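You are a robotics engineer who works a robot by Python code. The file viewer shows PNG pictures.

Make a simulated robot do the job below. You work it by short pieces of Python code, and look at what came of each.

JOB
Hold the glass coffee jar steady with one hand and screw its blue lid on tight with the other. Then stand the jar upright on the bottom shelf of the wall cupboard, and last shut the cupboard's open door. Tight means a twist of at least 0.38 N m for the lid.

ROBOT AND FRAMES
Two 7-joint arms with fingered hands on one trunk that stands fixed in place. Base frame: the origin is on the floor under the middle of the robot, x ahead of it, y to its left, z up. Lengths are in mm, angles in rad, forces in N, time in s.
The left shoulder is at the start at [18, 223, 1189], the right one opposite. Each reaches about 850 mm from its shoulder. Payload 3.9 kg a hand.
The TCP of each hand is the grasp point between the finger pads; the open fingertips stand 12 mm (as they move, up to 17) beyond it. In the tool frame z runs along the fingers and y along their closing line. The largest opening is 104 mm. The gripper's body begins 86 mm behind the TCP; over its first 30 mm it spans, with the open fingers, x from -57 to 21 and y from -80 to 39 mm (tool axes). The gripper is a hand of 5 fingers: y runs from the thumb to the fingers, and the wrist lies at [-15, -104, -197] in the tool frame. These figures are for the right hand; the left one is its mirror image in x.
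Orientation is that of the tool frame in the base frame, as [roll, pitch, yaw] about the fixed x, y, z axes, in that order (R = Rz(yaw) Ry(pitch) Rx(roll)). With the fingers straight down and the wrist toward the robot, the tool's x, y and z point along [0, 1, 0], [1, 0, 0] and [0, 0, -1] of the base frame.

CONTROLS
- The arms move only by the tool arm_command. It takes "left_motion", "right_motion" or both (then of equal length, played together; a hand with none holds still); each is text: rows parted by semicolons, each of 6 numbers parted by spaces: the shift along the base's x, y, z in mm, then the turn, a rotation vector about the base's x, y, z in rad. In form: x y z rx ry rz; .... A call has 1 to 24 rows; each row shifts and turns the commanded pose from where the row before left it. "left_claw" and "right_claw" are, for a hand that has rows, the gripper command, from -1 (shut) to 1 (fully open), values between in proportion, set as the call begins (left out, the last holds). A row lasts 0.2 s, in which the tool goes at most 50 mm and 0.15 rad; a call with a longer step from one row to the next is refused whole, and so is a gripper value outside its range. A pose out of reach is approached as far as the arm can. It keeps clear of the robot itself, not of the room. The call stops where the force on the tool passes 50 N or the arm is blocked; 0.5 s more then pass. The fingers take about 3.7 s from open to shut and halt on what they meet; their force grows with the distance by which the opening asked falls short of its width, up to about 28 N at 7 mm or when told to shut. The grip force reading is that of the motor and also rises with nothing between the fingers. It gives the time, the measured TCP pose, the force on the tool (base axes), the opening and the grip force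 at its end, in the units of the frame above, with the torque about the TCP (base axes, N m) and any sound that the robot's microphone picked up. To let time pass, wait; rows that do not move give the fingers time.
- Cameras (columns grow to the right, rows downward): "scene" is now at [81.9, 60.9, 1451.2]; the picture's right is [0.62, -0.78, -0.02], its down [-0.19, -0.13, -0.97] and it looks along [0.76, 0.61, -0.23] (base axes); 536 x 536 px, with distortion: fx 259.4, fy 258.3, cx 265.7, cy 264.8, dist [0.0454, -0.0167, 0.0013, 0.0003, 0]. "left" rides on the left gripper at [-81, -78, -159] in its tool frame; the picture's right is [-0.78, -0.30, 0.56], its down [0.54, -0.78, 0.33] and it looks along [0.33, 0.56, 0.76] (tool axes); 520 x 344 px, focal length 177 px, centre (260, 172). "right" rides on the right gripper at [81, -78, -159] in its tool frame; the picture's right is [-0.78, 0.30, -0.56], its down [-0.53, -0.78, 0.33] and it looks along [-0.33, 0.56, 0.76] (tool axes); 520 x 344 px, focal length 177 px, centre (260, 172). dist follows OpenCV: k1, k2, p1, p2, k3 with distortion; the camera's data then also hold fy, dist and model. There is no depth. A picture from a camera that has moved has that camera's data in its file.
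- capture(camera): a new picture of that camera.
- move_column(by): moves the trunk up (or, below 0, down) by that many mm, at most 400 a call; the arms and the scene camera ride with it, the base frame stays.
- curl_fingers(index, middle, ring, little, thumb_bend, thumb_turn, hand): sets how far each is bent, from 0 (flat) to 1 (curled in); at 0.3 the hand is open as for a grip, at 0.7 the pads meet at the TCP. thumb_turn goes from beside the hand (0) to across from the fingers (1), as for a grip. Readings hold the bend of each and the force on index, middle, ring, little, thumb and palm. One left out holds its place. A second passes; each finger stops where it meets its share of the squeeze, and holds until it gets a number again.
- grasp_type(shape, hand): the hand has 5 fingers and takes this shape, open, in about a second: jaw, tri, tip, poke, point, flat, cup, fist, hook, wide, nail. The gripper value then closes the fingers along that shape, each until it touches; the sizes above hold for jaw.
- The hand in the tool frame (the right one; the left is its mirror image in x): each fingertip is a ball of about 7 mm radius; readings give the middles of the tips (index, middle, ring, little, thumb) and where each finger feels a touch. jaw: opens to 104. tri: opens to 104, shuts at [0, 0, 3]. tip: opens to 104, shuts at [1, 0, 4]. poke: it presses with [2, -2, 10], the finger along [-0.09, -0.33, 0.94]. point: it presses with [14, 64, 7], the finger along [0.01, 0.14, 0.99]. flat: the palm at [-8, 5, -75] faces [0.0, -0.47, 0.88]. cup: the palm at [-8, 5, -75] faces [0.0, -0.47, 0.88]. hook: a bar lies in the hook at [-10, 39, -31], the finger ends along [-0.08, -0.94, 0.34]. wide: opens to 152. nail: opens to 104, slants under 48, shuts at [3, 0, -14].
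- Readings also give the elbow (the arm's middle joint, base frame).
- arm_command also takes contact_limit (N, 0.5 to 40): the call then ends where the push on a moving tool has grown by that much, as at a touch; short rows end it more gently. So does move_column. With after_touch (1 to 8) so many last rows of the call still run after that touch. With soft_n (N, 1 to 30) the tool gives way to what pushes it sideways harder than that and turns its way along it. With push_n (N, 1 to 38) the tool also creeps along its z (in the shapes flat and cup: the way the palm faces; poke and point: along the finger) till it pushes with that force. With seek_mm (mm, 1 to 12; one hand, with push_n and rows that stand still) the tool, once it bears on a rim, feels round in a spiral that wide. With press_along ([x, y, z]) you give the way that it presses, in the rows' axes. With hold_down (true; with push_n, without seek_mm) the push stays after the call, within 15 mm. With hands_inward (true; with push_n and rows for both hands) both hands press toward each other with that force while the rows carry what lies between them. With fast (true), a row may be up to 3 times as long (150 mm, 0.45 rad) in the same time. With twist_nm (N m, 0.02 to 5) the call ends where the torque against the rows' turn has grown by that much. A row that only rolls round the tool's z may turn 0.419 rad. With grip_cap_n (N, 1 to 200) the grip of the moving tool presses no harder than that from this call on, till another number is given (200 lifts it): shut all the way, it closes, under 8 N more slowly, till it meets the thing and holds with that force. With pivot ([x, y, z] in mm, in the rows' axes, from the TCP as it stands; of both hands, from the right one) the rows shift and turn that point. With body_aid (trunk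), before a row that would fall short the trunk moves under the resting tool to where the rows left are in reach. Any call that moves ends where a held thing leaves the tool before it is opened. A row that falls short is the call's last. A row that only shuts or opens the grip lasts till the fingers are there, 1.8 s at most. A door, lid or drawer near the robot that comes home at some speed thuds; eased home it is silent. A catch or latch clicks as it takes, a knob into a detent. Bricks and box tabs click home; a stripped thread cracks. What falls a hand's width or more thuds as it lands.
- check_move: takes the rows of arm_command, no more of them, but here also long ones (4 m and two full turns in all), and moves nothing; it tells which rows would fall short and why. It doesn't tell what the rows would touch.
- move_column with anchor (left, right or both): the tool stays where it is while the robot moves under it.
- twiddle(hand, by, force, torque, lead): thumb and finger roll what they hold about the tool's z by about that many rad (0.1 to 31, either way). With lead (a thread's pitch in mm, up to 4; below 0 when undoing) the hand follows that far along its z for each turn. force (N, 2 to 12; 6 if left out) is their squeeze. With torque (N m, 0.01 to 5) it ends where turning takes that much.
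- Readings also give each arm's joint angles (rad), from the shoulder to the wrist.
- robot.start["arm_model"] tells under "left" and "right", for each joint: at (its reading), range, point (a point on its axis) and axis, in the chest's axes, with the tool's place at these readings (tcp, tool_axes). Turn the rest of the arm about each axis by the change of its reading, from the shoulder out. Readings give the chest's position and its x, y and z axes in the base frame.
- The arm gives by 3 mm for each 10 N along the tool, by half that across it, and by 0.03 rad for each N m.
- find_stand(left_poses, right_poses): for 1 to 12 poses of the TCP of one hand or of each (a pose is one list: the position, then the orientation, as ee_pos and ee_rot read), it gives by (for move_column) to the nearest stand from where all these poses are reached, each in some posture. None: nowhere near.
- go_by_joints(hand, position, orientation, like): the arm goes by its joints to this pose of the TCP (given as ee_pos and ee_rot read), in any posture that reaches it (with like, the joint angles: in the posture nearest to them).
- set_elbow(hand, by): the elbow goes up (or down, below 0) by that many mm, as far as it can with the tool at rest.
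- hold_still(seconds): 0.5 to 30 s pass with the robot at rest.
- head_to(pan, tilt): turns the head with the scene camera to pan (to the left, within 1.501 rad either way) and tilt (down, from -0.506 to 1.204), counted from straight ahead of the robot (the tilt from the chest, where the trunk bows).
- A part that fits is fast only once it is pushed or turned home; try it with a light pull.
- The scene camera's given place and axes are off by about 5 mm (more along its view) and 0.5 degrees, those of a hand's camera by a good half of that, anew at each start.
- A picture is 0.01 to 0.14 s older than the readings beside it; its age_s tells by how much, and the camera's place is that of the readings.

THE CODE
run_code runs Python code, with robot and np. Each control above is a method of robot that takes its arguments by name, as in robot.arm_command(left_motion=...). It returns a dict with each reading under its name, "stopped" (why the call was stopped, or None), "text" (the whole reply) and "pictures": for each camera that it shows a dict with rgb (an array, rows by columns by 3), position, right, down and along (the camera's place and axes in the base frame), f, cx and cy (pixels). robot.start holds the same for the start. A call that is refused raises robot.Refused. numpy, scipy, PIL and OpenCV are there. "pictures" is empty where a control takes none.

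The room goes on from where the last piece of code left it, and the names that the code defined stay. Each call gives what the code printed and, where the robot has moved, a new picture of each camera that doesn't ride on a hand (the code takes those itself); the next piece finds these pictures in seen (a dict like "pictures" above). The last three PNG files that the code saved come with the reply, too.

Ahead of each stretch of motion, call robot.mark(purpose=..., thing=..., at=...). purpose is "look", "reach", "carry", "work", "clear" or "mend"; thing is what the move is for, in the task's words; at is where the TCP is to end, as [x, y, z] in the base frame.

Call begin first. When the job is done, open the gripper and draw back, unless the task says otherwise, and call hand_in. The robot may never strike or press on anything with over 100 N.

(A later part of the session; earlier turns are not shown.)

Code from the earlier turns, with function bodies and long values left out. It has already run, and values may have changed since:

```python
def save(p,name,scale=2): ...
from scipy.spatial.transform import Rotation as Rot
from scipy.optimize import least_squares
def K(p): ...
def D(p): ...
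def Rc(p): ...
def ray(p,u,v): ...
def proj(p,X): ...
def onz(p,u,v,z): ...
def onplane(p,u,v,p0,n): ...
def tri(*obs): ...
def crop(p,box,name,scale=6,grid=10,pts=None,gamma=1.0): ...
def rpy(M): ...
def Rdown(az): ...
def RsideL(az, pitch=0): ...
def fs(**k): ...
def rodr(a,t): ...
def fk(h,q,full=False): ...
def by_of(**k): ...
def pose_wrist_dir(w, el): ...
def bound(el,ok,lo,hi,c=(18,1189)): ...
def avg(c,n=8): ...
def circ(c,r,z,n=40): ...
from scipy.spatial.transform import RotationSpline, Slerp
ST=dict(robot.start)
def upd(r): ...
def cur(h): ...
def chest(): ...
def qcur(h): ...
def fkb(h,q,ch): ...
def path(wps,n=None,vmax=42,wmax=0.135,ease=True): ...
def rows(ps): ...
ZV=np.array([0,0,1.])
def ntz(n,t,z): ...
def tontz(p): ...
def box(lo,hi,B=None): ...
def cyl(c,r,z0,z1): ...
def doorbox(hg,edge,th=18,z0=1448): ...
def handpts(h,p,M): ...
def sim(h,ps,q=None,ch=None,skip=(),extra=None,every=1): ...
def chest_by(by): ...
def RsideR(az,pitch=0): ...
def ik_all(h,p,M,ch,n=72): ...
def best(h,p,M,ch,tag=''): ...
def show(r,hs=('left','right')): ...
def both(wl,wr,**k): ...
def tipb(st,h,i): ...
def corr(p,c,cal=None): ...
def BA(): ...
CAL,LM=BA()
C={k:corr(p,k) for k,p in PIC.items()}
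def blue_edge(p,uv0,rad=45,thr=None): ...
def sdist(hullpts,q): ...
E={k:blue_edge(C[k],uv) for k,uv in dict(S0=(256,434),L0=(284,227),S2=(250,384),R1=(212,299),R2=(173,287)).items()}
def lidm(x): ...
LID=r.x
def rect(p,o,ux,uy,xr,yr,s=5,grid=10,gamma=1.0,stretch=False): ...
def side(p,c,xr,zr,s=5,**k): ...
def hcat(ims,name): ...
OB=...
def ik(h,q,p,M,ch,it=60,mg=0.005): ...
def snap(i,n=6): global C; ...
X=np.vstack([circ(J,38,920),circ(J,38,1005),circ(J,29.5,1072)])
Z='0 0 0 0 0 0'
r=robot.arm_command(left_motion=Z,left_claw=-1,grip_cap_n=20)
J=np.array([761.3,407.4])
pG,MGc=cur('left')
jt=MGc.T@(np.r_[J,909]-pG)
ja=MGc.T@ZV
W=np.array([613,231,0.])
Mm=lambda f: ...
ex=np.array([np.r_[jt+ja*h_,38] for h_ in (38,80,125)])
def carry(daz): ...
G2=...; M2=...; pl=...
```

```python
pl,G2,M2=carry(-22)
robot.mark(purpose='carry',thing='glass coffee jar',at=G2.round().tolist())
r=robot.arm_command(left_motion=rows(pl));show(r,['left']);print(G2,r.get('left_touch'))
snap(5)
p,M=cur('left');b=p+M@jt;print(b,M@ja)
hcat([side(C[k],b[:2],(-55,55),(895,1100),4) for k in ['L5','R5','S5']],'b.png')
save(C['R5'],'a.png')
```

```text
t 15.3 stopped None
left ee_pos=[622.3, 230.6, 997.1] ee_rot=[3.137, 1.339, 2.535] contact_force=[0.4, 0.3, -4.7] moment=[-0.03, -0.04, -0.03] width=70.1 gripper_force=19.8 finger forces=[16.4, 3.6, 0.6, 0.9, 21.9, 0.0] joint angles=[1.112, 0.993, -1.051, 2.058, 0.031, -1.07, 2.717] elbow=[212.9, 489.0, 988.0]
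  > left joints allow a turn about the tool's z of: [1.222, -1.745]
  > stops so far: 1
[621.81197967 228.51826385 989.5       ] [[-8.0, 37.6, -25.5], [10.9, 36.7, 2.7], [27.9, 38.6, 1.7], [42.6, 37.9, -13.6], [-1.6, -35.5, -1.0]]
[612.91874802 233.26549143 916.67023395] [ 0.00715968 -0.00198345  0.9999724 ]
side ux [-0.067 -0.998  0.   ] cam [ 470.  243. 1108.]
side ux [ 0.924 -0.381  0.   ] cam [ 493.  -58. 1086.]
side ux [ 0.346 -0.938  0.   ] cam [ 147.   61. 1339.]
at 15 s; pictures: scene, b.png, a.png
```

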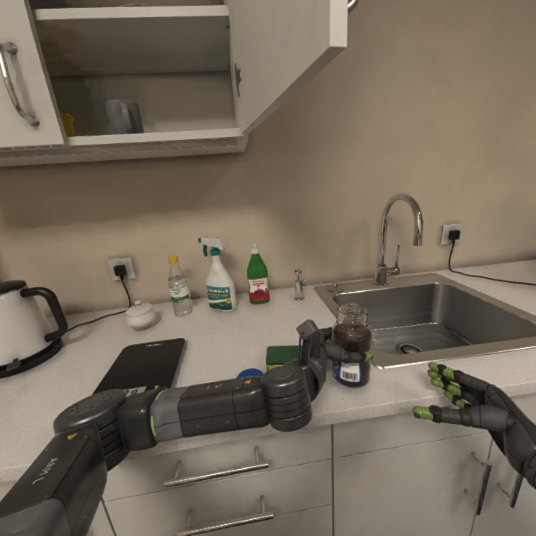

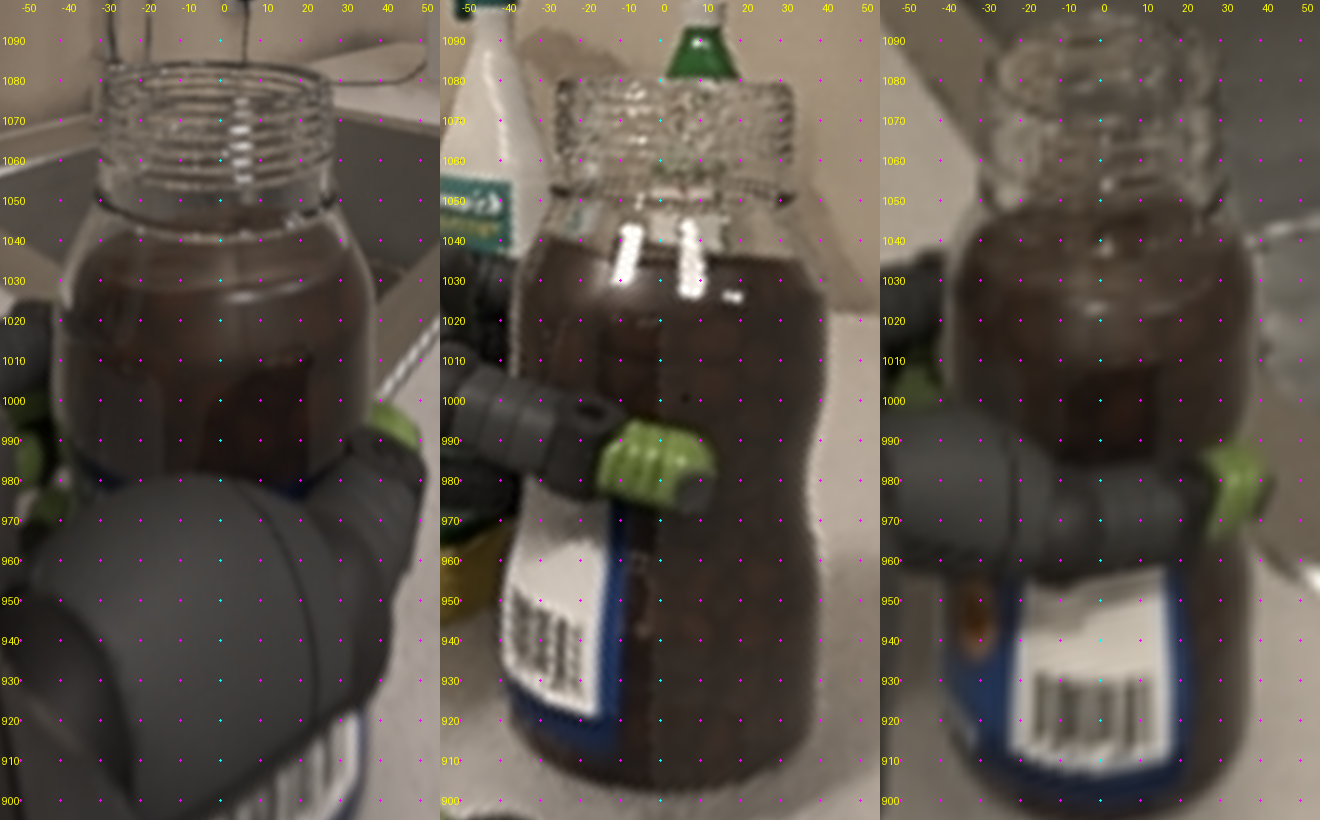

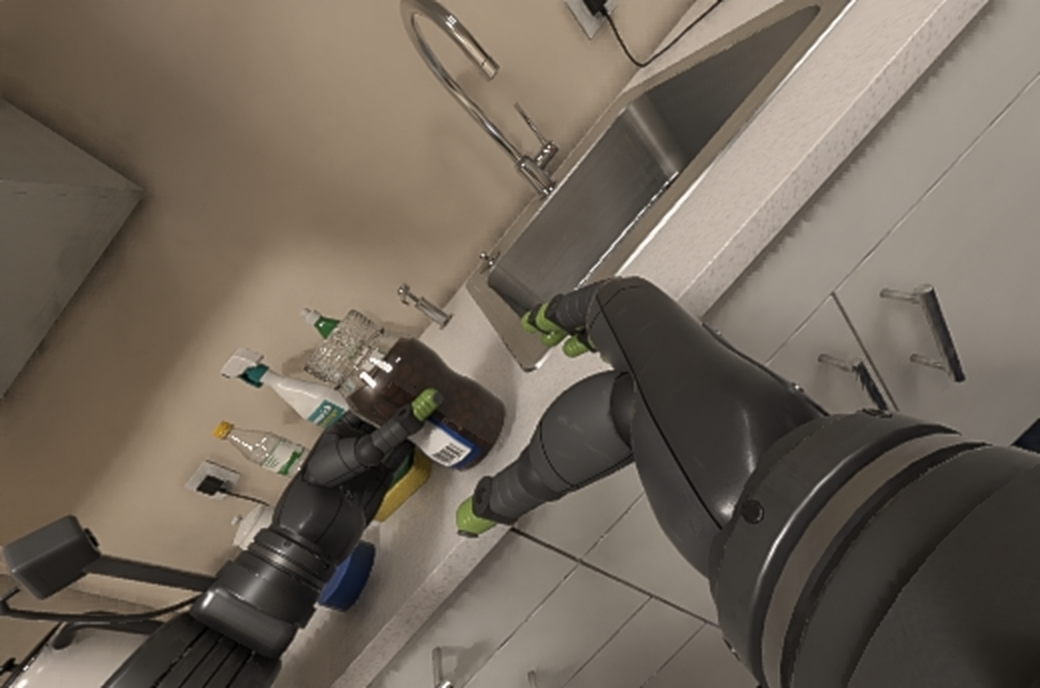

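```python
r=robot.arm_command(left_motion='0 0 -4 0 -0.008 0; 0 0 -2.5 0 -0.006 0; 0 0 -1.5 0 0 0; 0 0 -1.2 0 0 0; 0 0 -1.2 0 0 0; 0 0 -1.2 0 0 0; 0 0 -1.2 0 0 0',contact_limit=4);show(r,['left'])
p,M=cur('left');b=p+M@jt;print(b,M@ja)
OB['jar']=cyl(b[:2],38,909,1072)
Ml=Rdown(1.0);sl=Slerp([0,1],Rot.from_matrix([M,Ml]))
pl=path([(p,M),(p-62*M[:,2]+[0,0,12],sl(0.03).as_matrix()),(np.array([545,345,1050.]),sl(0.45).as_matrix()),(np.r_[LID[:2],985],Ml)])
print(len(pl));q=sim('left',pl)
q=sim('left',path([(np.r_[LID[:2],985],Ml),(np.r_[LID[:2],927],Ml)]),q,every=5)
q=sim('left',path([(np.r_[LID[:2],927],Ml),(np.r_[LID[:2]+[15,-15],1050],Ml),(np.r_[b[:2]+[-40,50],1115],Ml),(np.r_[b[:2],1105],Ml),(np.r_[b[:2],1080],Ml)]),q,every=3)
q=sim('left',path([(np.r_[b[:2],1080],Ml),(np.r_[b[:2],1080],Rdown(-1.3))]),q,every=3)
```

```text
t 17.3 stopped stopped in row 7 (left hand): the force on the tool changed by as much as was asked; the commanded pose now lies on the row's line, as far along as the tool got
left ee_pos=[623.0, 229.7, 989.3] ee_rot=[3.075, 1.351, 2.484] contact_force=[-1.0, -0.6, -1.6] moment=[-0.02, -0.03, 0.02] width=68.7 gripper_force=20.3 finger forces=[15.7, 4.4, 1.0, 0.0, 21.6, 0.0] joint angles=[1.033, 0.965, -0.997, 2.049, -0.03, -1.065, 2.709] elbow=[207.8, 486.0, 972.9]
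  > left joints allow a turn about the tool's z of: [1.222, -1.92]
  > stops so far: 1
  > stopped in row 7 (left hand): the force on the tool changed by as much as was asked; the commanded pose now lies on the row's line, as far along as the tool got
[615.0316212  232.6146223  908.72661782] [-0.01067889 -0.00611055  0.99992431]
14
0 [623. 230. 989.] [ 1.03  0.97 -1.    2.04 -0.03 -1.06  2.71] err 0 0.00 elb [212. 484. 973.] r 363 hand jar 10 arm counter 12
1 [610. 237. 996.] [ 1.03  1.01 -0.99  2.1   0.   -1.08  2.71] err 0 0.00 elb [201. 493. 980.] r 349 hand jar 13 arm counter 19
2 [ 583.  253. 1008.] [ 1.03  1.12 -0.96  2.2   0.07 -1.09  2.7 ] err 0 0.00 elb [178. 512. 998.] r 323 hand jar 20 arm counter 37
3 [ 566.  276. 1022.] [ 1.1   1.22 -0.95  2.24  0.27 -1.11  2.59] err 0 0.00 elb [ 159.  526. 1025.] r 311 hand jar 34 arm counter 63
4 [ 559.  297. 1033.] [ 1.2   1.27 -0.93  2.22  0.51 -1.16  2.4 ] err 0 0.00 elb [ 152.  532. 1044.] r 316 hand jar 42 arm counter 82
5 [ 555.  317. 1043.] [ 1.3   1.28 -0.92  2.18  0.7  -1.25  2.21] err 0 0.00 elb [ 153.  533. 1056.] r 328 hand jar 51 arm counter 93
6 [ 550.  335. 1049.] [ 1.38  1.27 -0.91  2.12  0.83 -1.36  2.05] err 0 0.00 elb [ 159.  532. 1063.] r 344 hand jar 63 arm counter 99
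7 [ 542.  350. 1050.] [ 1.45  1.24 -0.91  2.07  0.91 -1.49  1.91] err 0 0.00 elb [ 167.  529. 1069.] r 357 hand jar 78 arm counter 104
8 [ 532.  363. 1046.] [ 1.5   1.22 -0.93  2.03  0.96 -1.61  1.81] err 0 0.00 elb [ 176.  526. 1073.] r 368 hand sponge 81 arm counter 108
9 [ 520.  375. 1038.] [ 1.53  1.19 -0.95  1.99  0.98 -1.72  1.72] err 0 0.00 elb [ 183.  523. 1077.] r 377 hand sponge 80 arm counter 110
10 [ 507.  386. 1026.] [ 1.56  1.18 -0.98  1.97  0.99 -1.82  1.65] err 0 0.00 elb [ 188.  520. 1078.] r 382 hand sponge 73 arm counter 112
11 [ 493.  395. 1010.] [ 1.56  1.16 -1.02  1.96  0.98 -1.91  1.59] err 0 0.00 elb [ 193.  518. 1078.] r 384 hand sponge 63 arm counter 111
12 [481. 400. 994.] [ 1.56  1.15 -1.06  1.96  0.97 -1.97  1.55] err 0 0.00 elb [ 196.  516. 1077.] r 384 hand lid 52 arm counter 110
13 [475. 403. 985.] [ 1.55  1.15 -1.08  1.96  0.96 -2.    1.54] err 0 0.00 elb [ 198.  515. 1075.] r 384 hand lid 45 arm counter 108
0 [475. 403. 985.] [ 1.55  1.15 -1.08  1.96  0.96 -2.    1.54] err 0 0.00 elb [ 198.  515. 1075.] r 384 hand lid 45 arm counter 108
3 [475. 403. 927.] [ 1.43  1.18 -1.13  2.    0.9  -1.88  1.62] err 0 0.00 elb [ 185.  520. 1059.] r 374 hand counter 4 arm counter 93
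0 [475. 403. 927.] [ 1.43  1.18 -1.13  2.    0.9  -1.88  1.62] err 0 0.00 elb [ 185.  520. 1059.] r 374 hand counter 4 arm counter 93
3 [ 481.  396. 1013.] [ 1.76  1.12 -1.24  1.91  1.04 -2.    1.55] err 0 0.00 elb [ 206.  511. 1103.] r 396 hand sponge 69 arm counter 136
6 [ 530.  339. 1097.] [ 2.13  0.85 -1.53  1.62  1.2  -2.    1.56] err 0 0.00 elb [ 257.  456. 1186.] r 464 hand jar 86 arm door 111
9 [ 602.  249. 1112.] [ 2.12  0.49 -1.56  1.23  1.18 -1.96  1.55] err 0 0.00 elb [ 320.  360. 1210.] r 537 hand jar 33 arm door 117
11 [ 615.  233. 1080.] [ 2.06  0.45 -1.57  1.22  1.16 -1.92  1.6 ] err 0 0.00 elb [ 330.  349. 1195.] r 539 hand jar 13 arm door 150
0 [ 615.  233. 1080.] [ 2.06  0.45 -1.57  1.22  1.16 -1.92  1.6 ] err 0 0.00 elb [ 330.  349. 1195.] r 539 hand jar 13 arm door 150
3 [ 615.  233. 1080.] [ 2.06  0.55 -1.55  1.35  1.17 -1.77  1.38] err 0 0.00 elb [ 318.  378. 1190.] r 518 hand jar 13 arm door 144
6 [ 615.  233. 1080.] [ 2.03  0.66 -1.49  1.43  1.23 -1.58  1.03] err 0 0.00 elb [ 301.  410. 1178.] r 502 hand jar 13 arm door 134
9 [ 615.  233. 1080.] [ 1.99  0.74 -1.42  1.42  1.37 -1.41  0.61] err 0 0.00 elb [ 291.  430. 1164.] r 504 hand jar 13 arm door 130
12 [ 615.  233. 1080.] [ 1.94  0.75 -1.34  1.32  1.58 -1.35  0.11] err 0 0.00 elb [ 291.  433. 1152.] r 523 hand jar 13 arm door 129
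15 [ 615.  233. 1080.] [ 1.89  0.69 -1.26  1.12  1.78 -1.44 -0.4 ] err 0 0.00 elb [ 305.  419. 1145.] r 556 hand jar 13 arm door 130
18 [ 615.  233. 1080.] [ 1.89  0.57 -1.21  0.84  1.91 -1.62 -0.86] err 0 0.00 elb [ 326.  385. 1149.] r 592 hand jar 13 arm door 134
19 [ 615.  233. 1080.] [ 1.89  0.55 -1.21  0.79  1.92 -1.66 -0.92] err 0 0.00 elb [ 329.  379. 1151.] r 597 hand jar 13 arm door 135
at 17 s; pictures: scene
```

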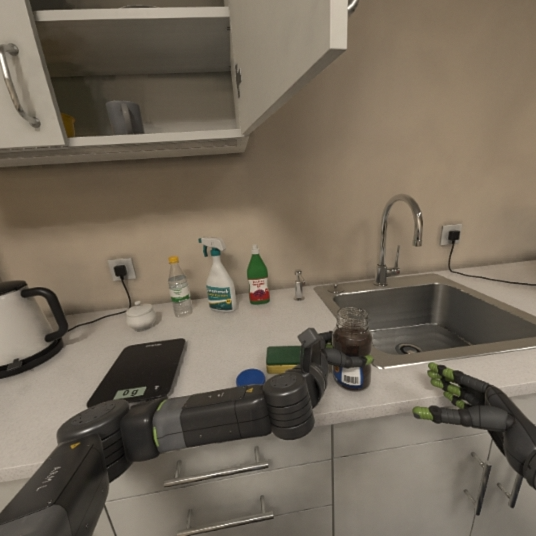

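```python
robot.mark(purpose='clear',thing='glass coffee jar',at=(p-62*M[:,2]).round().tolist())
r=robot.arm_command(left_motion=Z,left_claw=1);show(r,['left'])
p,M=cur('left')
Ml=Rdown(0.9);sl=Slerp([0,1],Rot.from_matrix([M,Ml]))
pl=path([(p,M),(p-62*M[:,2]+[0,0,12],sl(0.03).as_matrix()),(np.array([545,345,1045.]),sl(0.45).as_matrix()),(np.r_[LID[:2],975],Ml)])
c=robot.check_move(left_motion=rows(pl));print(c['text'])
if ST['left_width']>100 and c['text'].startswith('every'):
    robot.mark(purpose='reach',thing='blue lid',at=[475,403,927])
    r=robot.arm_command(left_motion=rows(pl));show(r,['left'])
    r=robot.grasp_type(shape='tri',hand='left');show(r,['left']);print(r['left_fingertips'],r['left_bend'])
    snap(6)
    hcat([side(C[k],b[:2],(-55,55),(895,1100),4) for k in ['L6','R6','S6']],'b.png')
    save(C['L6'],'a.png')
```

```text
t 19.3 stopped None
left ee_pos=[623.2, 230.0, 989.6] ee_rot=[3.083, 1.35, 2.492] contact_force=[0.7, 0.0, 0.6] moment=[-0.01, 0.0, -0.02] width=101.5 gripper_force=0.0 finger forces=[0.0, 0.0, 0.0, 0.1, 0.1, 0.0] joint angles=[1.035, 0.965, -0.997, 2.049, -0.028, -1.065, 2.709] elbow=[207.8, 483.2, 970.6]
  > left joints allow a turn about the tool's z of: [1.222, -1.92]
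  > stops so far: 1
every row is in reach
left fingertips at the last pose, as now bent (base frame): [[515.0, 443.0, 970.0], [502.0, 455.0, 969.0], [489.0, 465.0, 973.0], [476.0, 474.0, 992.0], [436.0, 355.0, 972.0]]
t 22.4 stopped None
left ee_pos=[473.3, 401.0, 974.2] ee_rot=[-3.138, 0.007, 2.472] contact_force=[1.0, -0.5, -0.1] moment=[-0.02, -0.02, 0.02] width=96.5 gripper_force=0.1 finger forces=[0.0, 0.0, 0.1, 0.0, 0.0, 0.1] joint angles=[1.517, 1.187, -1.061, 1.997, 0.969, -1.916, 1.471] elbow=[186.2, 523.8, 1070.9]
  > left joints allow a turn about the tool's z of: [4.014, -1.745]
  > stops so far: 1
t 23.3 stopped None
left ee_pos=[475.6, 401.5, 974.0] ee_rot=[-3.138, 0.007, 2.472] contact_force=[0.0, 0.3, 0.1] moment=[-0.01, 0.01, -0.03] width=101.1 gripper_force=0.1 finger forces=[0.1, 0.0, 0.0, 0.0, 0.0, 0.0] joint angles=[1.517, 1.187, -1.061, 1.997, 0.97, -1.918, 1.471] elbow=[187.0, 519.8, 1072.9]
  > stops so far: 1
[[-9.1, 58.1, 2.5], [9.2, 59.3, 4.4], [24.3, -8.7, -49.6], [38.1, -9.4, -55.8], [-0.6, -59.4, 1.8]] [0.32, 0.3, 0.92, 0.93, 0.33, 0.97]
side ux [-0.444 -0.896  0.   ] cam [ 489.  295. 1132.]
side ux [ 0.922 -0.388  0.   ] cam [ 493.  -58. 1086.]
side ux [ 0.343 -0.939  0.   ] cam [ 146.   61. 1339.]
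at 23 s; pictures: scene, b.png, a.png
```

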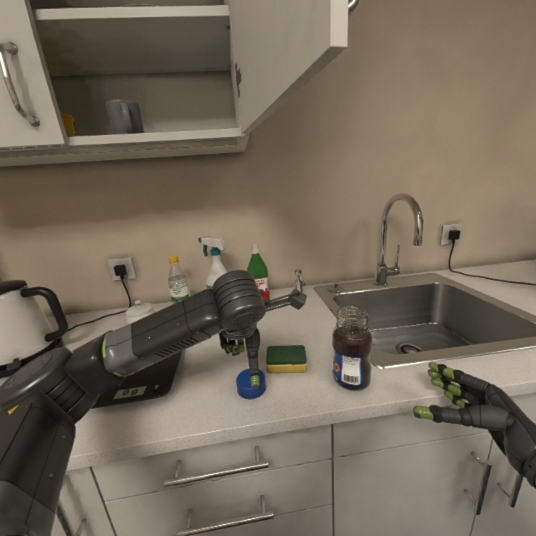

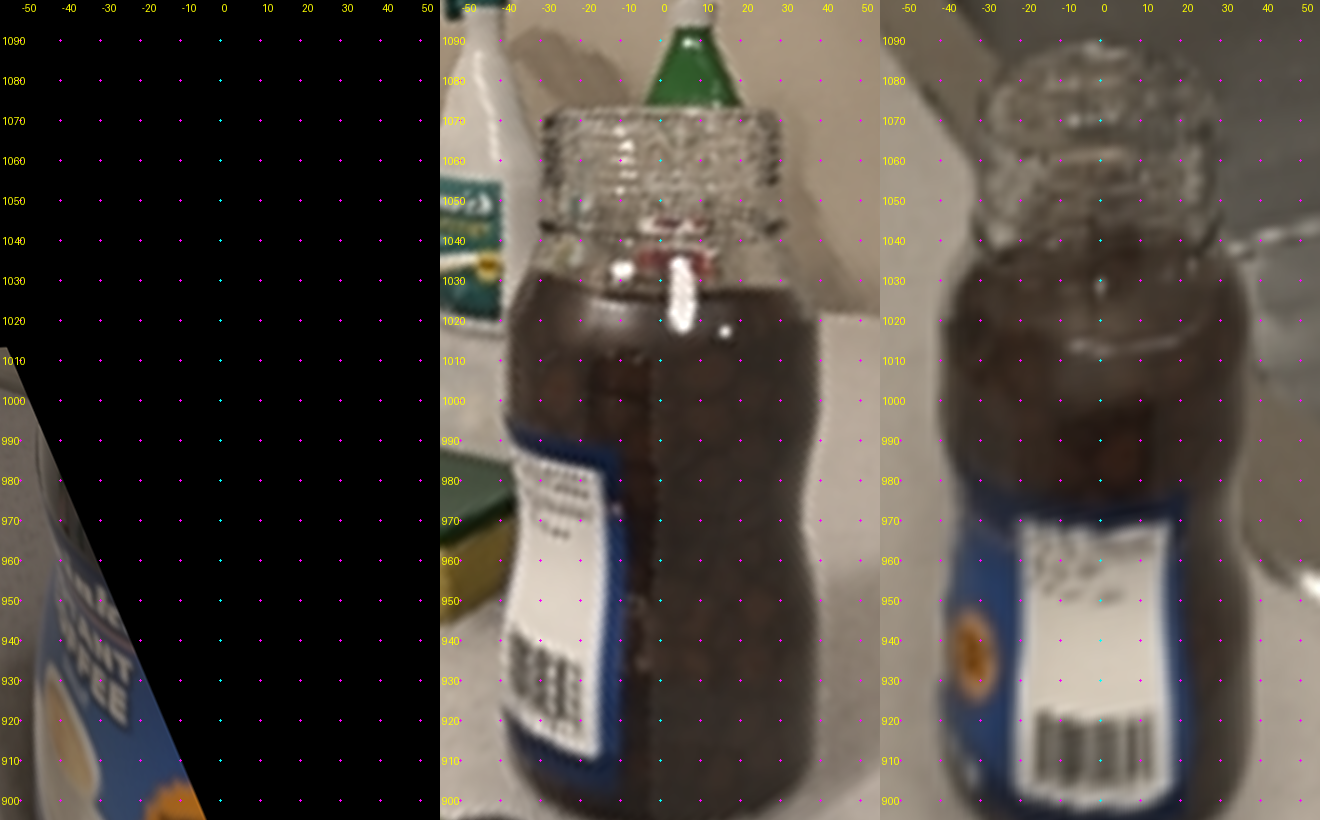

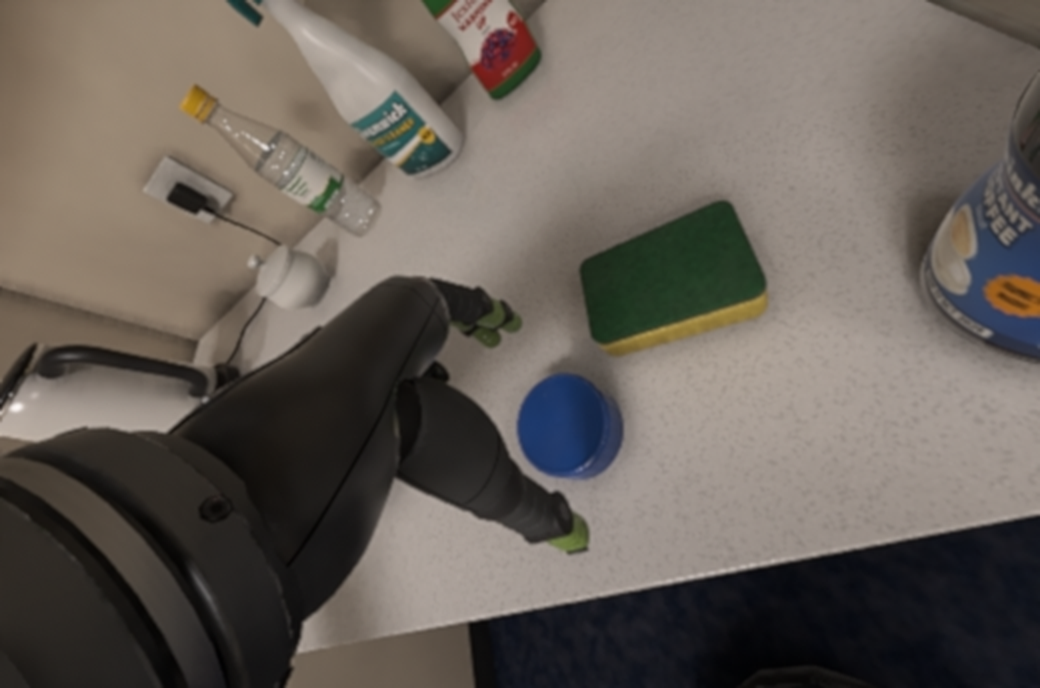

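```python
E['L6']=blue_edge(C['L6'],(284,213));E['R6']=blue_edge(C['R6'],(173,287))
r=least_squares(lambda x:sdist(proj(C['L6'],lidm([x[0],x[1],31.5,908.7+x[2],934.5+x[2],31.7])),E['L6']),[474,402,0],loss='soft_l1',f_scale=.5);print(r.x,np.std(r.fun))
crop(C['L6'],(240,90,400,250),'a.png',6,pts=np.vstack([proj(C['L6'],lidm(LID)),proj(C['L6'],[LM[k] for k in ['sp_br','sp_frb','sp_flb']])]))
crop(C['L6'],(160,0,290,100),'b.png',6,pts=proj(C['L6'],[LM[k] for k in ['new','spr_tr']]))
crop(C['L6'],(440,20,520,200),'c.png',6,pts=proj(C['L6'],np.vstack([circ([615.3,234.5],38,z,80) for z in (918,950,1005)])))
```

```text
[474.83043829 403.21236578   1.39739501] 0.47116720956139685
at 23 s; pictures: a.png, b.png, c.png
```

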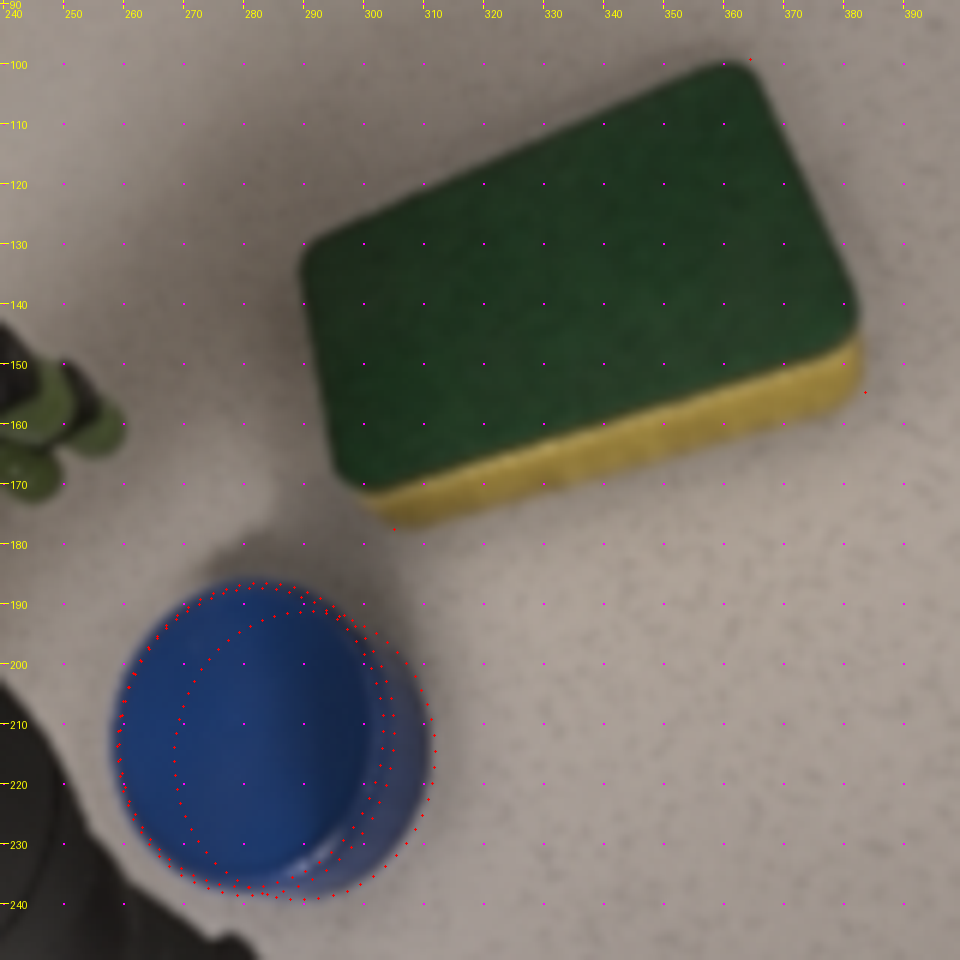

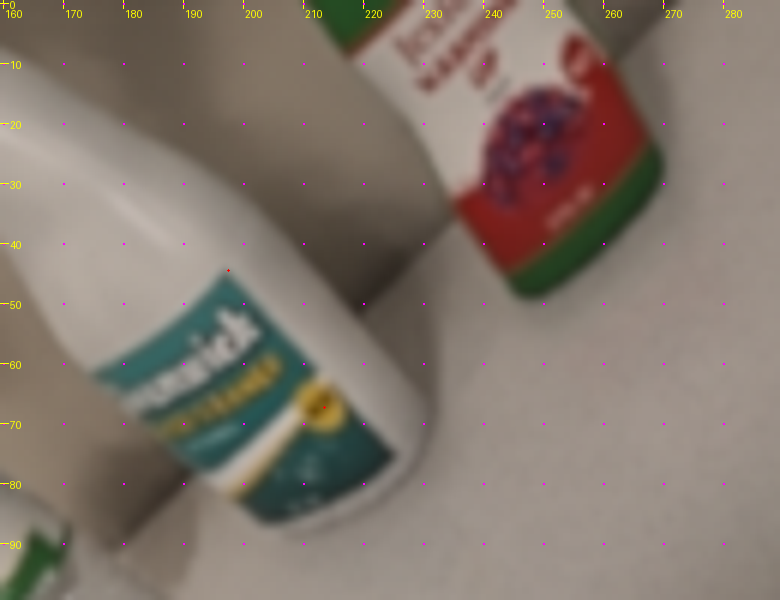

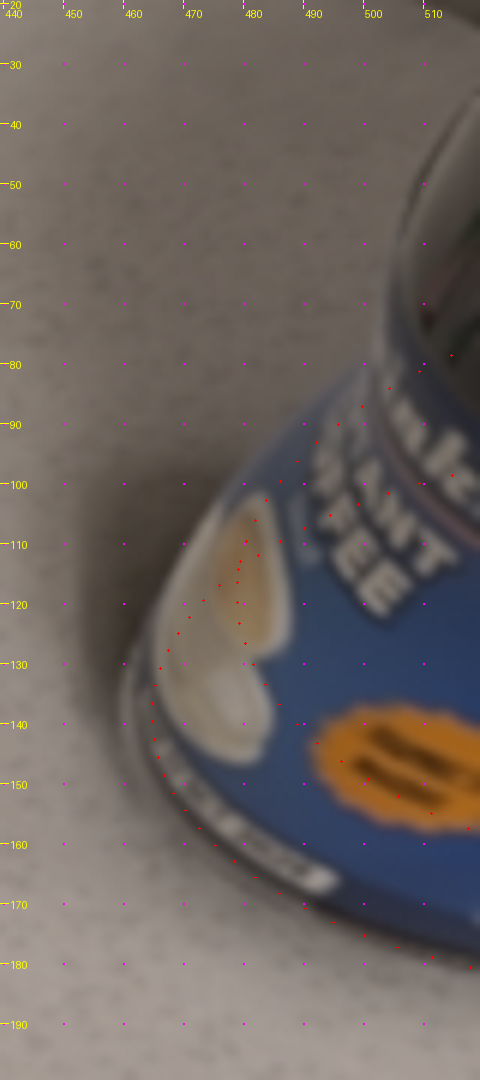

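```python
J=np.array([616,236.3]);OB['jar']=cyl(J,39,909,1072)
MR=RsideR(np.radians(85),np.radians(4));GR=np.r_[J,977]+MR[:,2]*8-MR[:,1]*0.5
GL=np.array([474.8,403,927.5])
pl,prr=both([cur('left'),(GL,Ml)],[cur('right'),(GR-65*MR[:,2],MR),(GR,MR)],vmax=30)
sim('right',prr)
c=robot.check_move(left_motion=rows(pl),right_motion=rows(prr));print(c['text'])
```

```text
0 [579.  93. 989.] [ 1.04  0.4  -0.96  1.7  -2.43  0.44 -1.37] err 0 0.00 elb [ 297. -335.  907.] r 447 hand counter 40 arm counter 240
1 [585. 103. 988.] [ 1.04  0.36 -0.95  1.66 -2.46  0.44 -1.37] err 0 0.00 elb [ 300. -323.  904.] r 455 hand counter 33 arm counter 229
2 [595. 124. 986.] [ 1.04  0.29 -0.94  1.59 -2.51  0.43 -1.36] err 0 0.00 elb [ 305. -299.  900.] r 469 hand counter 25 arm counter 207
3 [604. 152. 983.] [ 1.03  0.19 -0.93  1.51 -2.58  0.43 -1.36] err 0 0.00 elb [ 309. -267.  895.] r 487 hand counter 20 arm counter 182
4 [611. 180. 981.] [ 1.02  0.09 -0.91  1.43 -2.66  0.42 -1.35] err 0 0.00 elb [ 310. -235.  890.] r 503 hand counter 17 arm counter 157
5 [614. 209. 979.] [ 1.03  0.   -0.91  1.34 -2.7   0.4  -1.35] err 0 0.00 elb [ 312. -206.  893.] r 520 hand counter 15 arm counter 135
6 [616. 233. 977.] [ 1.04 -0.07 -0.9   1.26 -2.74  0.39 -1.35] err 0 0.00 elb [ 312. -184.  897.] r 533 hand jar 11 arm counter 118
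7 [616. 244. 976.] [ 1.04 -0.1  -0.9   1.22 -2.76  0.38 -1.35] err 0 0.00 elb [ 311. -172.  898.] r 539 hand jar 10 arm counter 110
every row is in reach
left fingertips at the last pose, as now bent (base frame): [[516.0, 443.0, 924.0], [503.0, 455.0, 923.0], [449.0, 412.0, 977.0], [439.0, 419.0, 983.0], [436.0, 356.0, 925.0]]
right fingertips at the last pose, as now bent (base frame): [[674.0, 242.0, 982.0], [675.0, 242.0, 965.0], [675.0, 237.0, 948.0], [671.0, 217.0, 934.0], [558.0, 251.0, 976.0]]
at 23 s; pictures: scene
```

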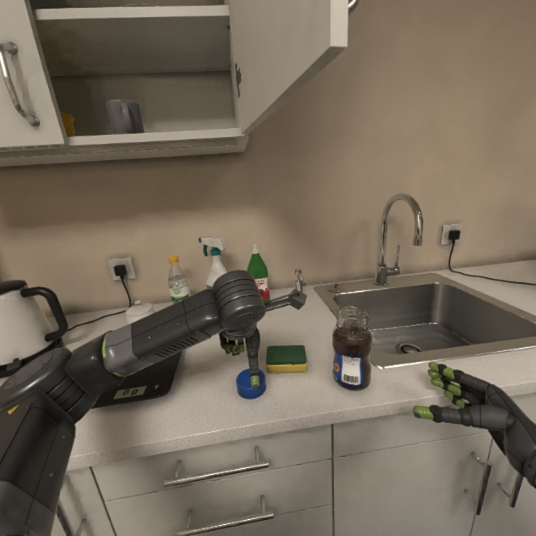

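```python
robot.mark(purpose='reach',thing='glass coffee jar and its blue lid',at=GR.round().tolist())
r=robot.arm_command(left_motion=rows(pl),right_motion=rows(prr),left_claw=0.65);show(r);print(GL,GR)
snap(7)
save(C['L7'],'a.png');save(C['R7'],'b.png')
```

```text
t 25.3 stopped None
left ee_pos=[473.4, 402.8, 926.8] ee_rot=[-3.138, -0.002, 2.472] contact_force=[0.4, 0.0, 0.2] moment=[-0.05, -0.01, -0.01] width=85.9 gripper_force=0.1 finger forces=[0.0, 0.0, 0.0, 0.0, 0.0, 0.1] joint angles=[1.41, 1.211, -1.101, 2.026, 0.908, -1.827, 1.529] elbow=[175.3, 523.1, 1059.3]
right ee_pos=[615.1, 244.4, 973.7] ee_rot=[3.124, -1.495, 1.506] contact_force=[-0.5, -0.1, 0.0] moment=[0.01, -0.01, 0.01] width=103.9 gripper_force=0.0 finger forces=[0.0, 0.0, 0.1, 0.0, 0.1, 0.1] joint angles=[1.066, -0.079, -0.951, 1.225, -2.791, 0.363, -1.264] elbow=[313.6, -179.0, 904.7]
  > left joints allow a turn about the tool's z of: [4.189, -1.745]
  > right joints allow a turn about the tool's z of: [1.745, -1.222]
  > stops so far: 1
[474.8 403.  927.5] [616.19745014 244.29372201 976.44194821]
at 25 s; pictures: scene, a.png, b.png
```

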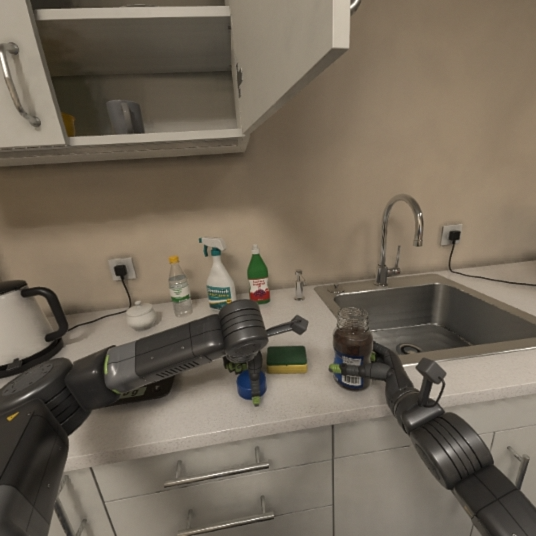

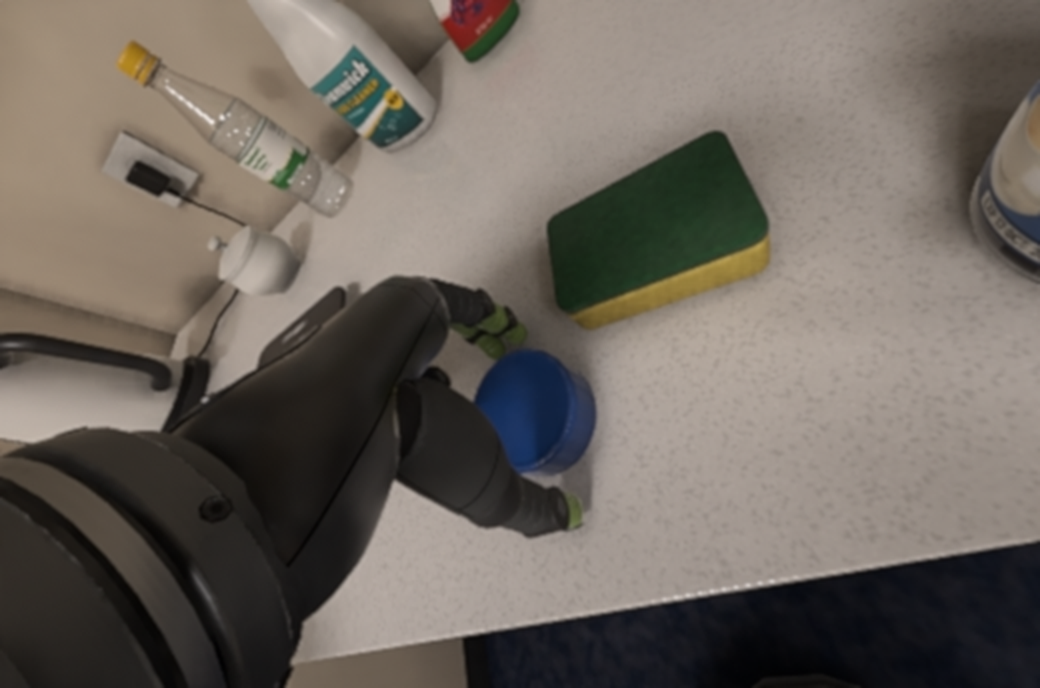

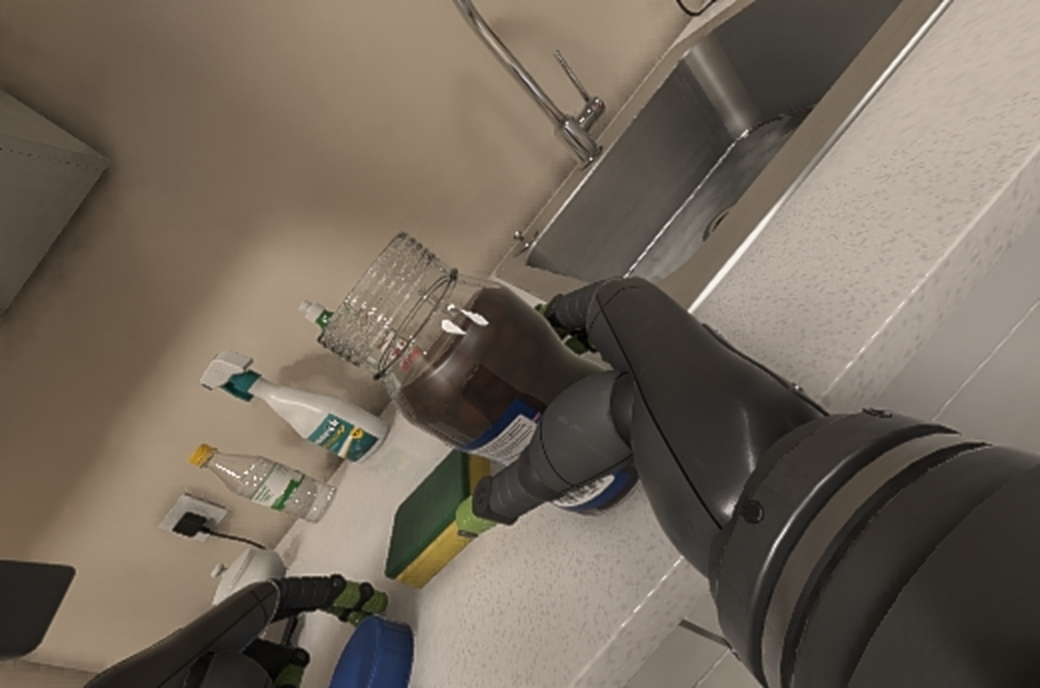

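```python
r=robot.arm_command(left_motion=Z,right_motion=Z,left_claw=-1,right_claw=-1);show(r)
for h in('left','right'): print(r[h+'_fingertips'],r.get(h+'_touch'),r.get(h+'_mean force'))
snap(8)
hcat([side(C[k],J,(-55,55),(895,1100),4) for k in ['R7','R8','S8']],'b.png')
crop(C['L8'],(210,140,330,270),'a.png',7,pts=proj(C['L8'],lidm(LID)))
```

```text
t 27.4 stopped None
left ee_pos=[473.6, 402.9, 927.2] ee_rot=[-3.138, 0.0, 2.472] contact_force=[-0.5, 0.1, -0.5] moment=[0.03, -0.01, -0.01] width=54.7 gripper_force=20.1 finger forces=[9.4, 10.2, 0.0, 0.0, 19.7, 0.1] joint angles=[1.412, 1.211, -1.101, 2.026, 0.908, -1.827, 1.527] elbow=[174.3, 523.4, 1058.5]
right ee_pos=[614.8, 244.1, 973.5] ee_rot=[3.08, -1.494, 1.55] contact_force=[1.1, 1.1, -0.2] moment=[-0.07, -0.14, 0.05] width=57.5 gripper_force=28.2 finger forces=[16.4, 8.2, 3.3, 4.8, 29.1, 0.0] joint angles=[1.063, -0.079, -0.949, 1.229, -2.794, 0.363, -1.267] elbow=[315.1, -179.2, 903.7]
  > left joints allow a turn about the tool's z of: [4.189, -1.745]
  > right joints allow a turn about the tool's z of: [1.745, -1.222]
  > stops so far: 1
[[-9.1, 35.9, 4.4], [8.2, 36.9, 3.6], [24.8, -6.6, -62.3], [36.2, -7.9, -67.9], [-0.1, -36.4, 3.3]] [[-8.2, 32.5, 4.6], [8.0, 32.6, 3.5], None, None, [0.2, -30.6, 2.7]] [-0.13, -0.12, 0.09]
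[[6.8, 39.1, 4.0], [-11.1, 40.9, 3.7], [-27.9, 43.3, -0.4], [-43.2, 44.2, -13.8], [1.0, -36.2, 2.7]] [[6.7, 34.1, 2.9], [-12.0, 36.3, 3.2], [-28.8, 38.7, -0.7], [-43.2, 39.4, -10.9], [1.0, -33.7, -6.4]] [0.68, -0.06, -0.07]
side ux [ 0.832 -0.555  0.   ] cam [ 522.   96. 1068.]
side ux [ 0.829 -0.559  0.   ] cam [ 521.   96. 1066.]
side ux [ 0.346 -0.938  0.   ] cam [ 146.   63. 1340.]
at 27 s; pictures: scene, b.png, a.png
```

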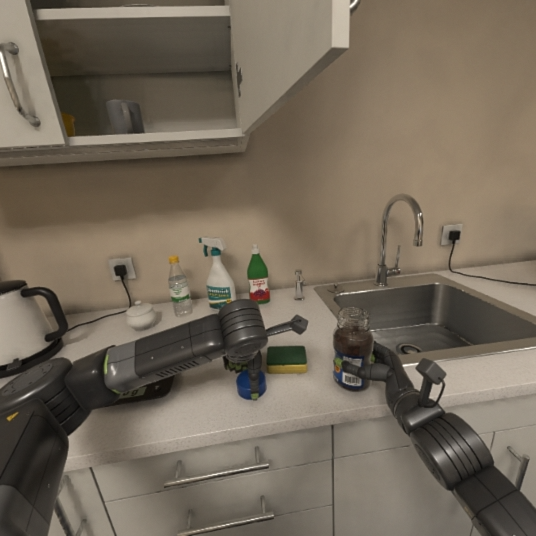

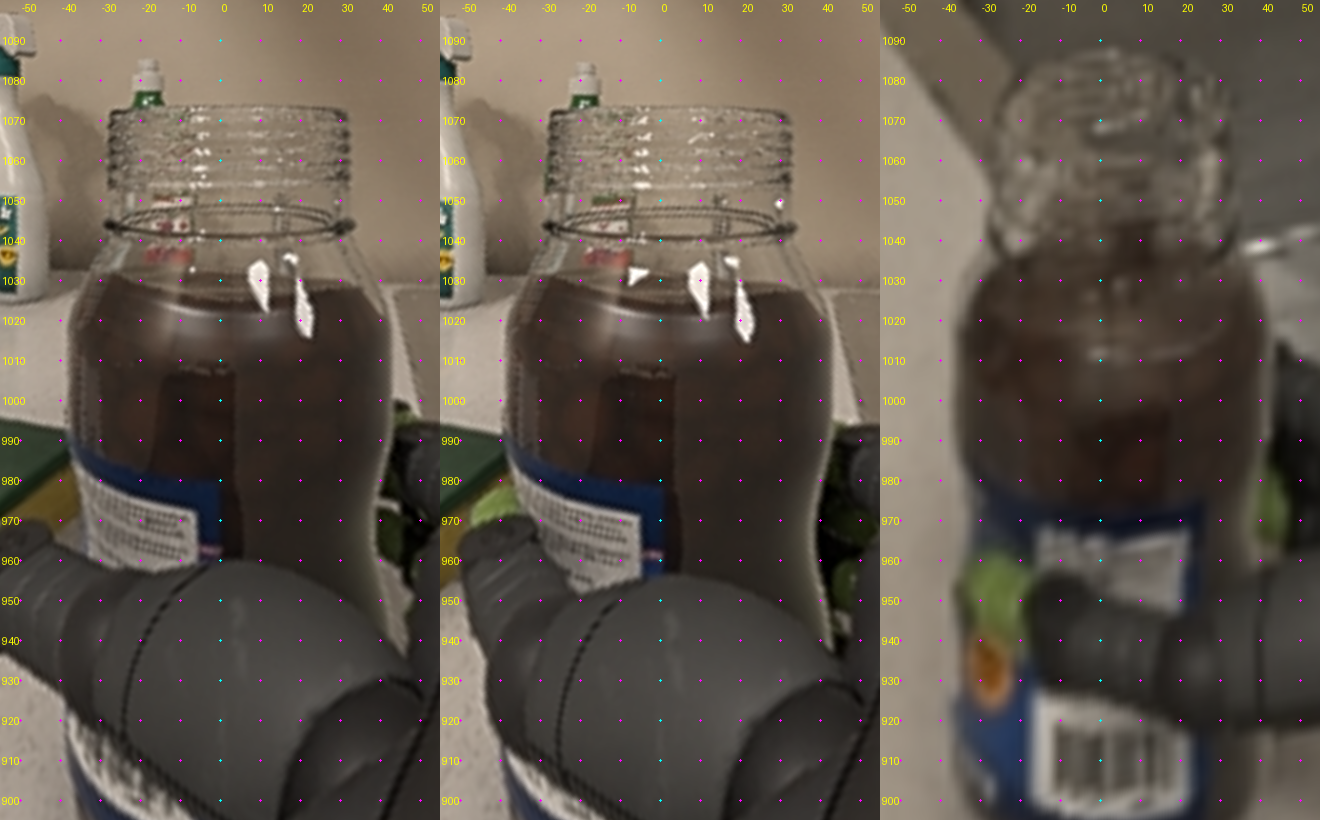

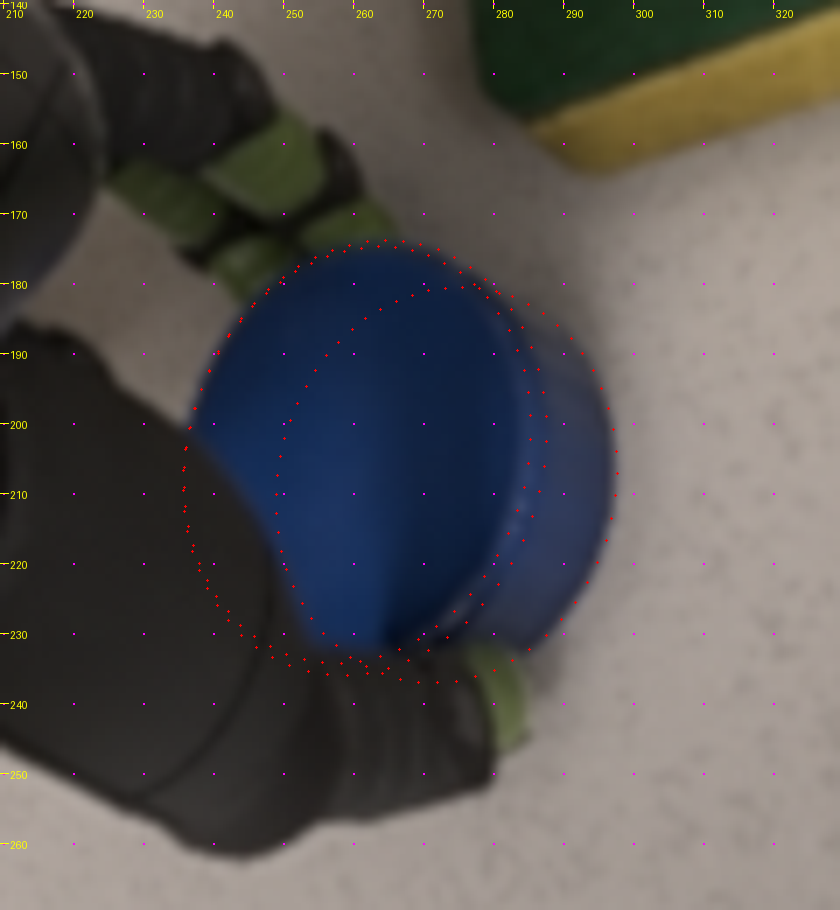

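```python
J=np.array([616.8,233.8]);OB['jar']=cyl(J,39,909,1073)
p,M=cur('left');LT=np.array([0,1.2,18.3])
Ma=Rdown(1.1);A=np.r_[J,1083]-Ma@LT
pl=path([(p,M),(np.r_[LID[:2]+[15,-18],1020],Rdown(0.9)),(np.r_[J+[-62,75],1108],Rdown(1.0)),(A,Ma)],vmax=38)
q=sim('left',pl,skip=['lid'],every=2)
c=robot.check_move(left_motion=rows(pl));print(c['text'])
if c['text'].startswith('every'):
    robot.mark(purpose='carry',thing='blue lid',at=(A-[0,0,25]).round().tolist())
    r=robot.arm_command(left_motion=rows(pl));show(r);print(A,r.get('left_touch'))
    snap(9)
    hcat([side(C[k],J,(-50,50),(1010,1130),6) for k in ['R9','S9']],'b.png')
    p,M=cur('left');b=p+M@LT;print(b)
    crop(C['L9'],(210,140,360,280),'a.png',7,pts=proj(C['L9'],np.vstack([circ(b,31.5,b[2]),circ(J,31,1044),circ(J,39,1010)])))
```

```text
0 [474. 403. 927.] [ 1.41  1.21 -1.1   2.03  0.91 -1.82  1.53] err 0 0.00 elb [ 175.  526. 1057.] r 368 hand counter 4 arm counter 92
2 [478. 398. 969.] [ 1.5   1.17 -1.06  1.99  0.95 -1.92  1.48] err 0 0.00 elb [ 191.  520. 1067.] r 377 hand sponge 34 arm counter 100
4 [ 495.  379. 1035.] [ 1.81  1.06 -1.23  1.87  1.05 -2.    1.47] err 0 0.00 elb [ 222.  501. 1111.] r 408 hand sponge 81 arm scale 143
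6 [ 525.  344. 1088.] [ 2.09  0.88 -1.48  1.66  1.17 -2.    1.53] err 0 0.00 elb [ 254.  465. 1172.] r 454 hand jar 93 arm door 121
8 [ 568.  293. 1108.] [ 2.13  0.65 -1.54  1.42  1.19 -2.    1.58] err 0 0.00 elb [ 294.  408. 1200.] r 504 hand jar 44 arm door 106
10 [ 608.  244. 1104.] [ 2.1   0.44 -1.57  1.17  1.17 -1.99  1.62] err 0 0.00 elb [ 328.  346. 1206.] r 547 hand jar 25 arm door 129
11 [ 616.  233. 1101.] [ 2.09  0.39 -1.57  1.11  1.16 -1.98  1.62] err 0 0.00 elb [ 334.  331. 1206.] r 557 hand jar 22 arm door 136
every row is in reach
left fingertips at the last pose, as now bent (base frame): [[640.0, 261.0, 1097.0], [626.0, 269.0, 1097.0], [590.0, 238.0, 1163.0], [580.0, 242.0, 1169.0], [599.0, 201.0, 1098.0]]
t 30.2 stopped None
left ee_pos=[613.9, 231.6, 1102.8] ee_rot=[3.137, -0.005, 2.662] contact_force=[-0.1, 0.3, 0.0] moment=[0.03, 0.01, 0.02] width=54.8 gripper_force=20.1 finger forces=[8.5, 10.5, 0.0, 0.0, 19.2, 0.0] joint angles=[2.218, 0.38, -1.806, 1.126, 1.36, -1.869, 1.658] elbow=[316.2, 325.9, 1235.4]
right ee_pos=[614.6, 244.3, 973.5] ee_rot=[3.106, -1.496, 1.52] contact_force=[0.3, 0.6, 0.7] moment=[-0.03, -0.09, -0.01] width=56.4 gripper_force=27.4 finger forces=[15.5, 8.2, 3.8, 4.2, 29.8, 0.0] joint angles=[1.063, -0.082, -0.948, 1.232, -2.798, 0.368, -1.265] elbow=[316.4, -181.8, 902.9]
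  > left joints allow a turn about the tool's z of: [2.618, -0.698]
  > stops so far: 1
[ 616.25568465  232.73055117 1101.3       ] [[-7.6, 32.4, 3.9], [9.1, 31.4, 4.3], None, None, [0.1, -30.9, 3.6]]
side ux [ 0.821 -0.57   0.   ] cam [ 521.   96. 1067.]
side ux [ 0.345 -0.939  0.   ] cam [ 147.   61. 1339.]
[ 614.41132393  232.78137824 1084.50593284]
at 30 s; pictures: scene, b.png, a.png
```

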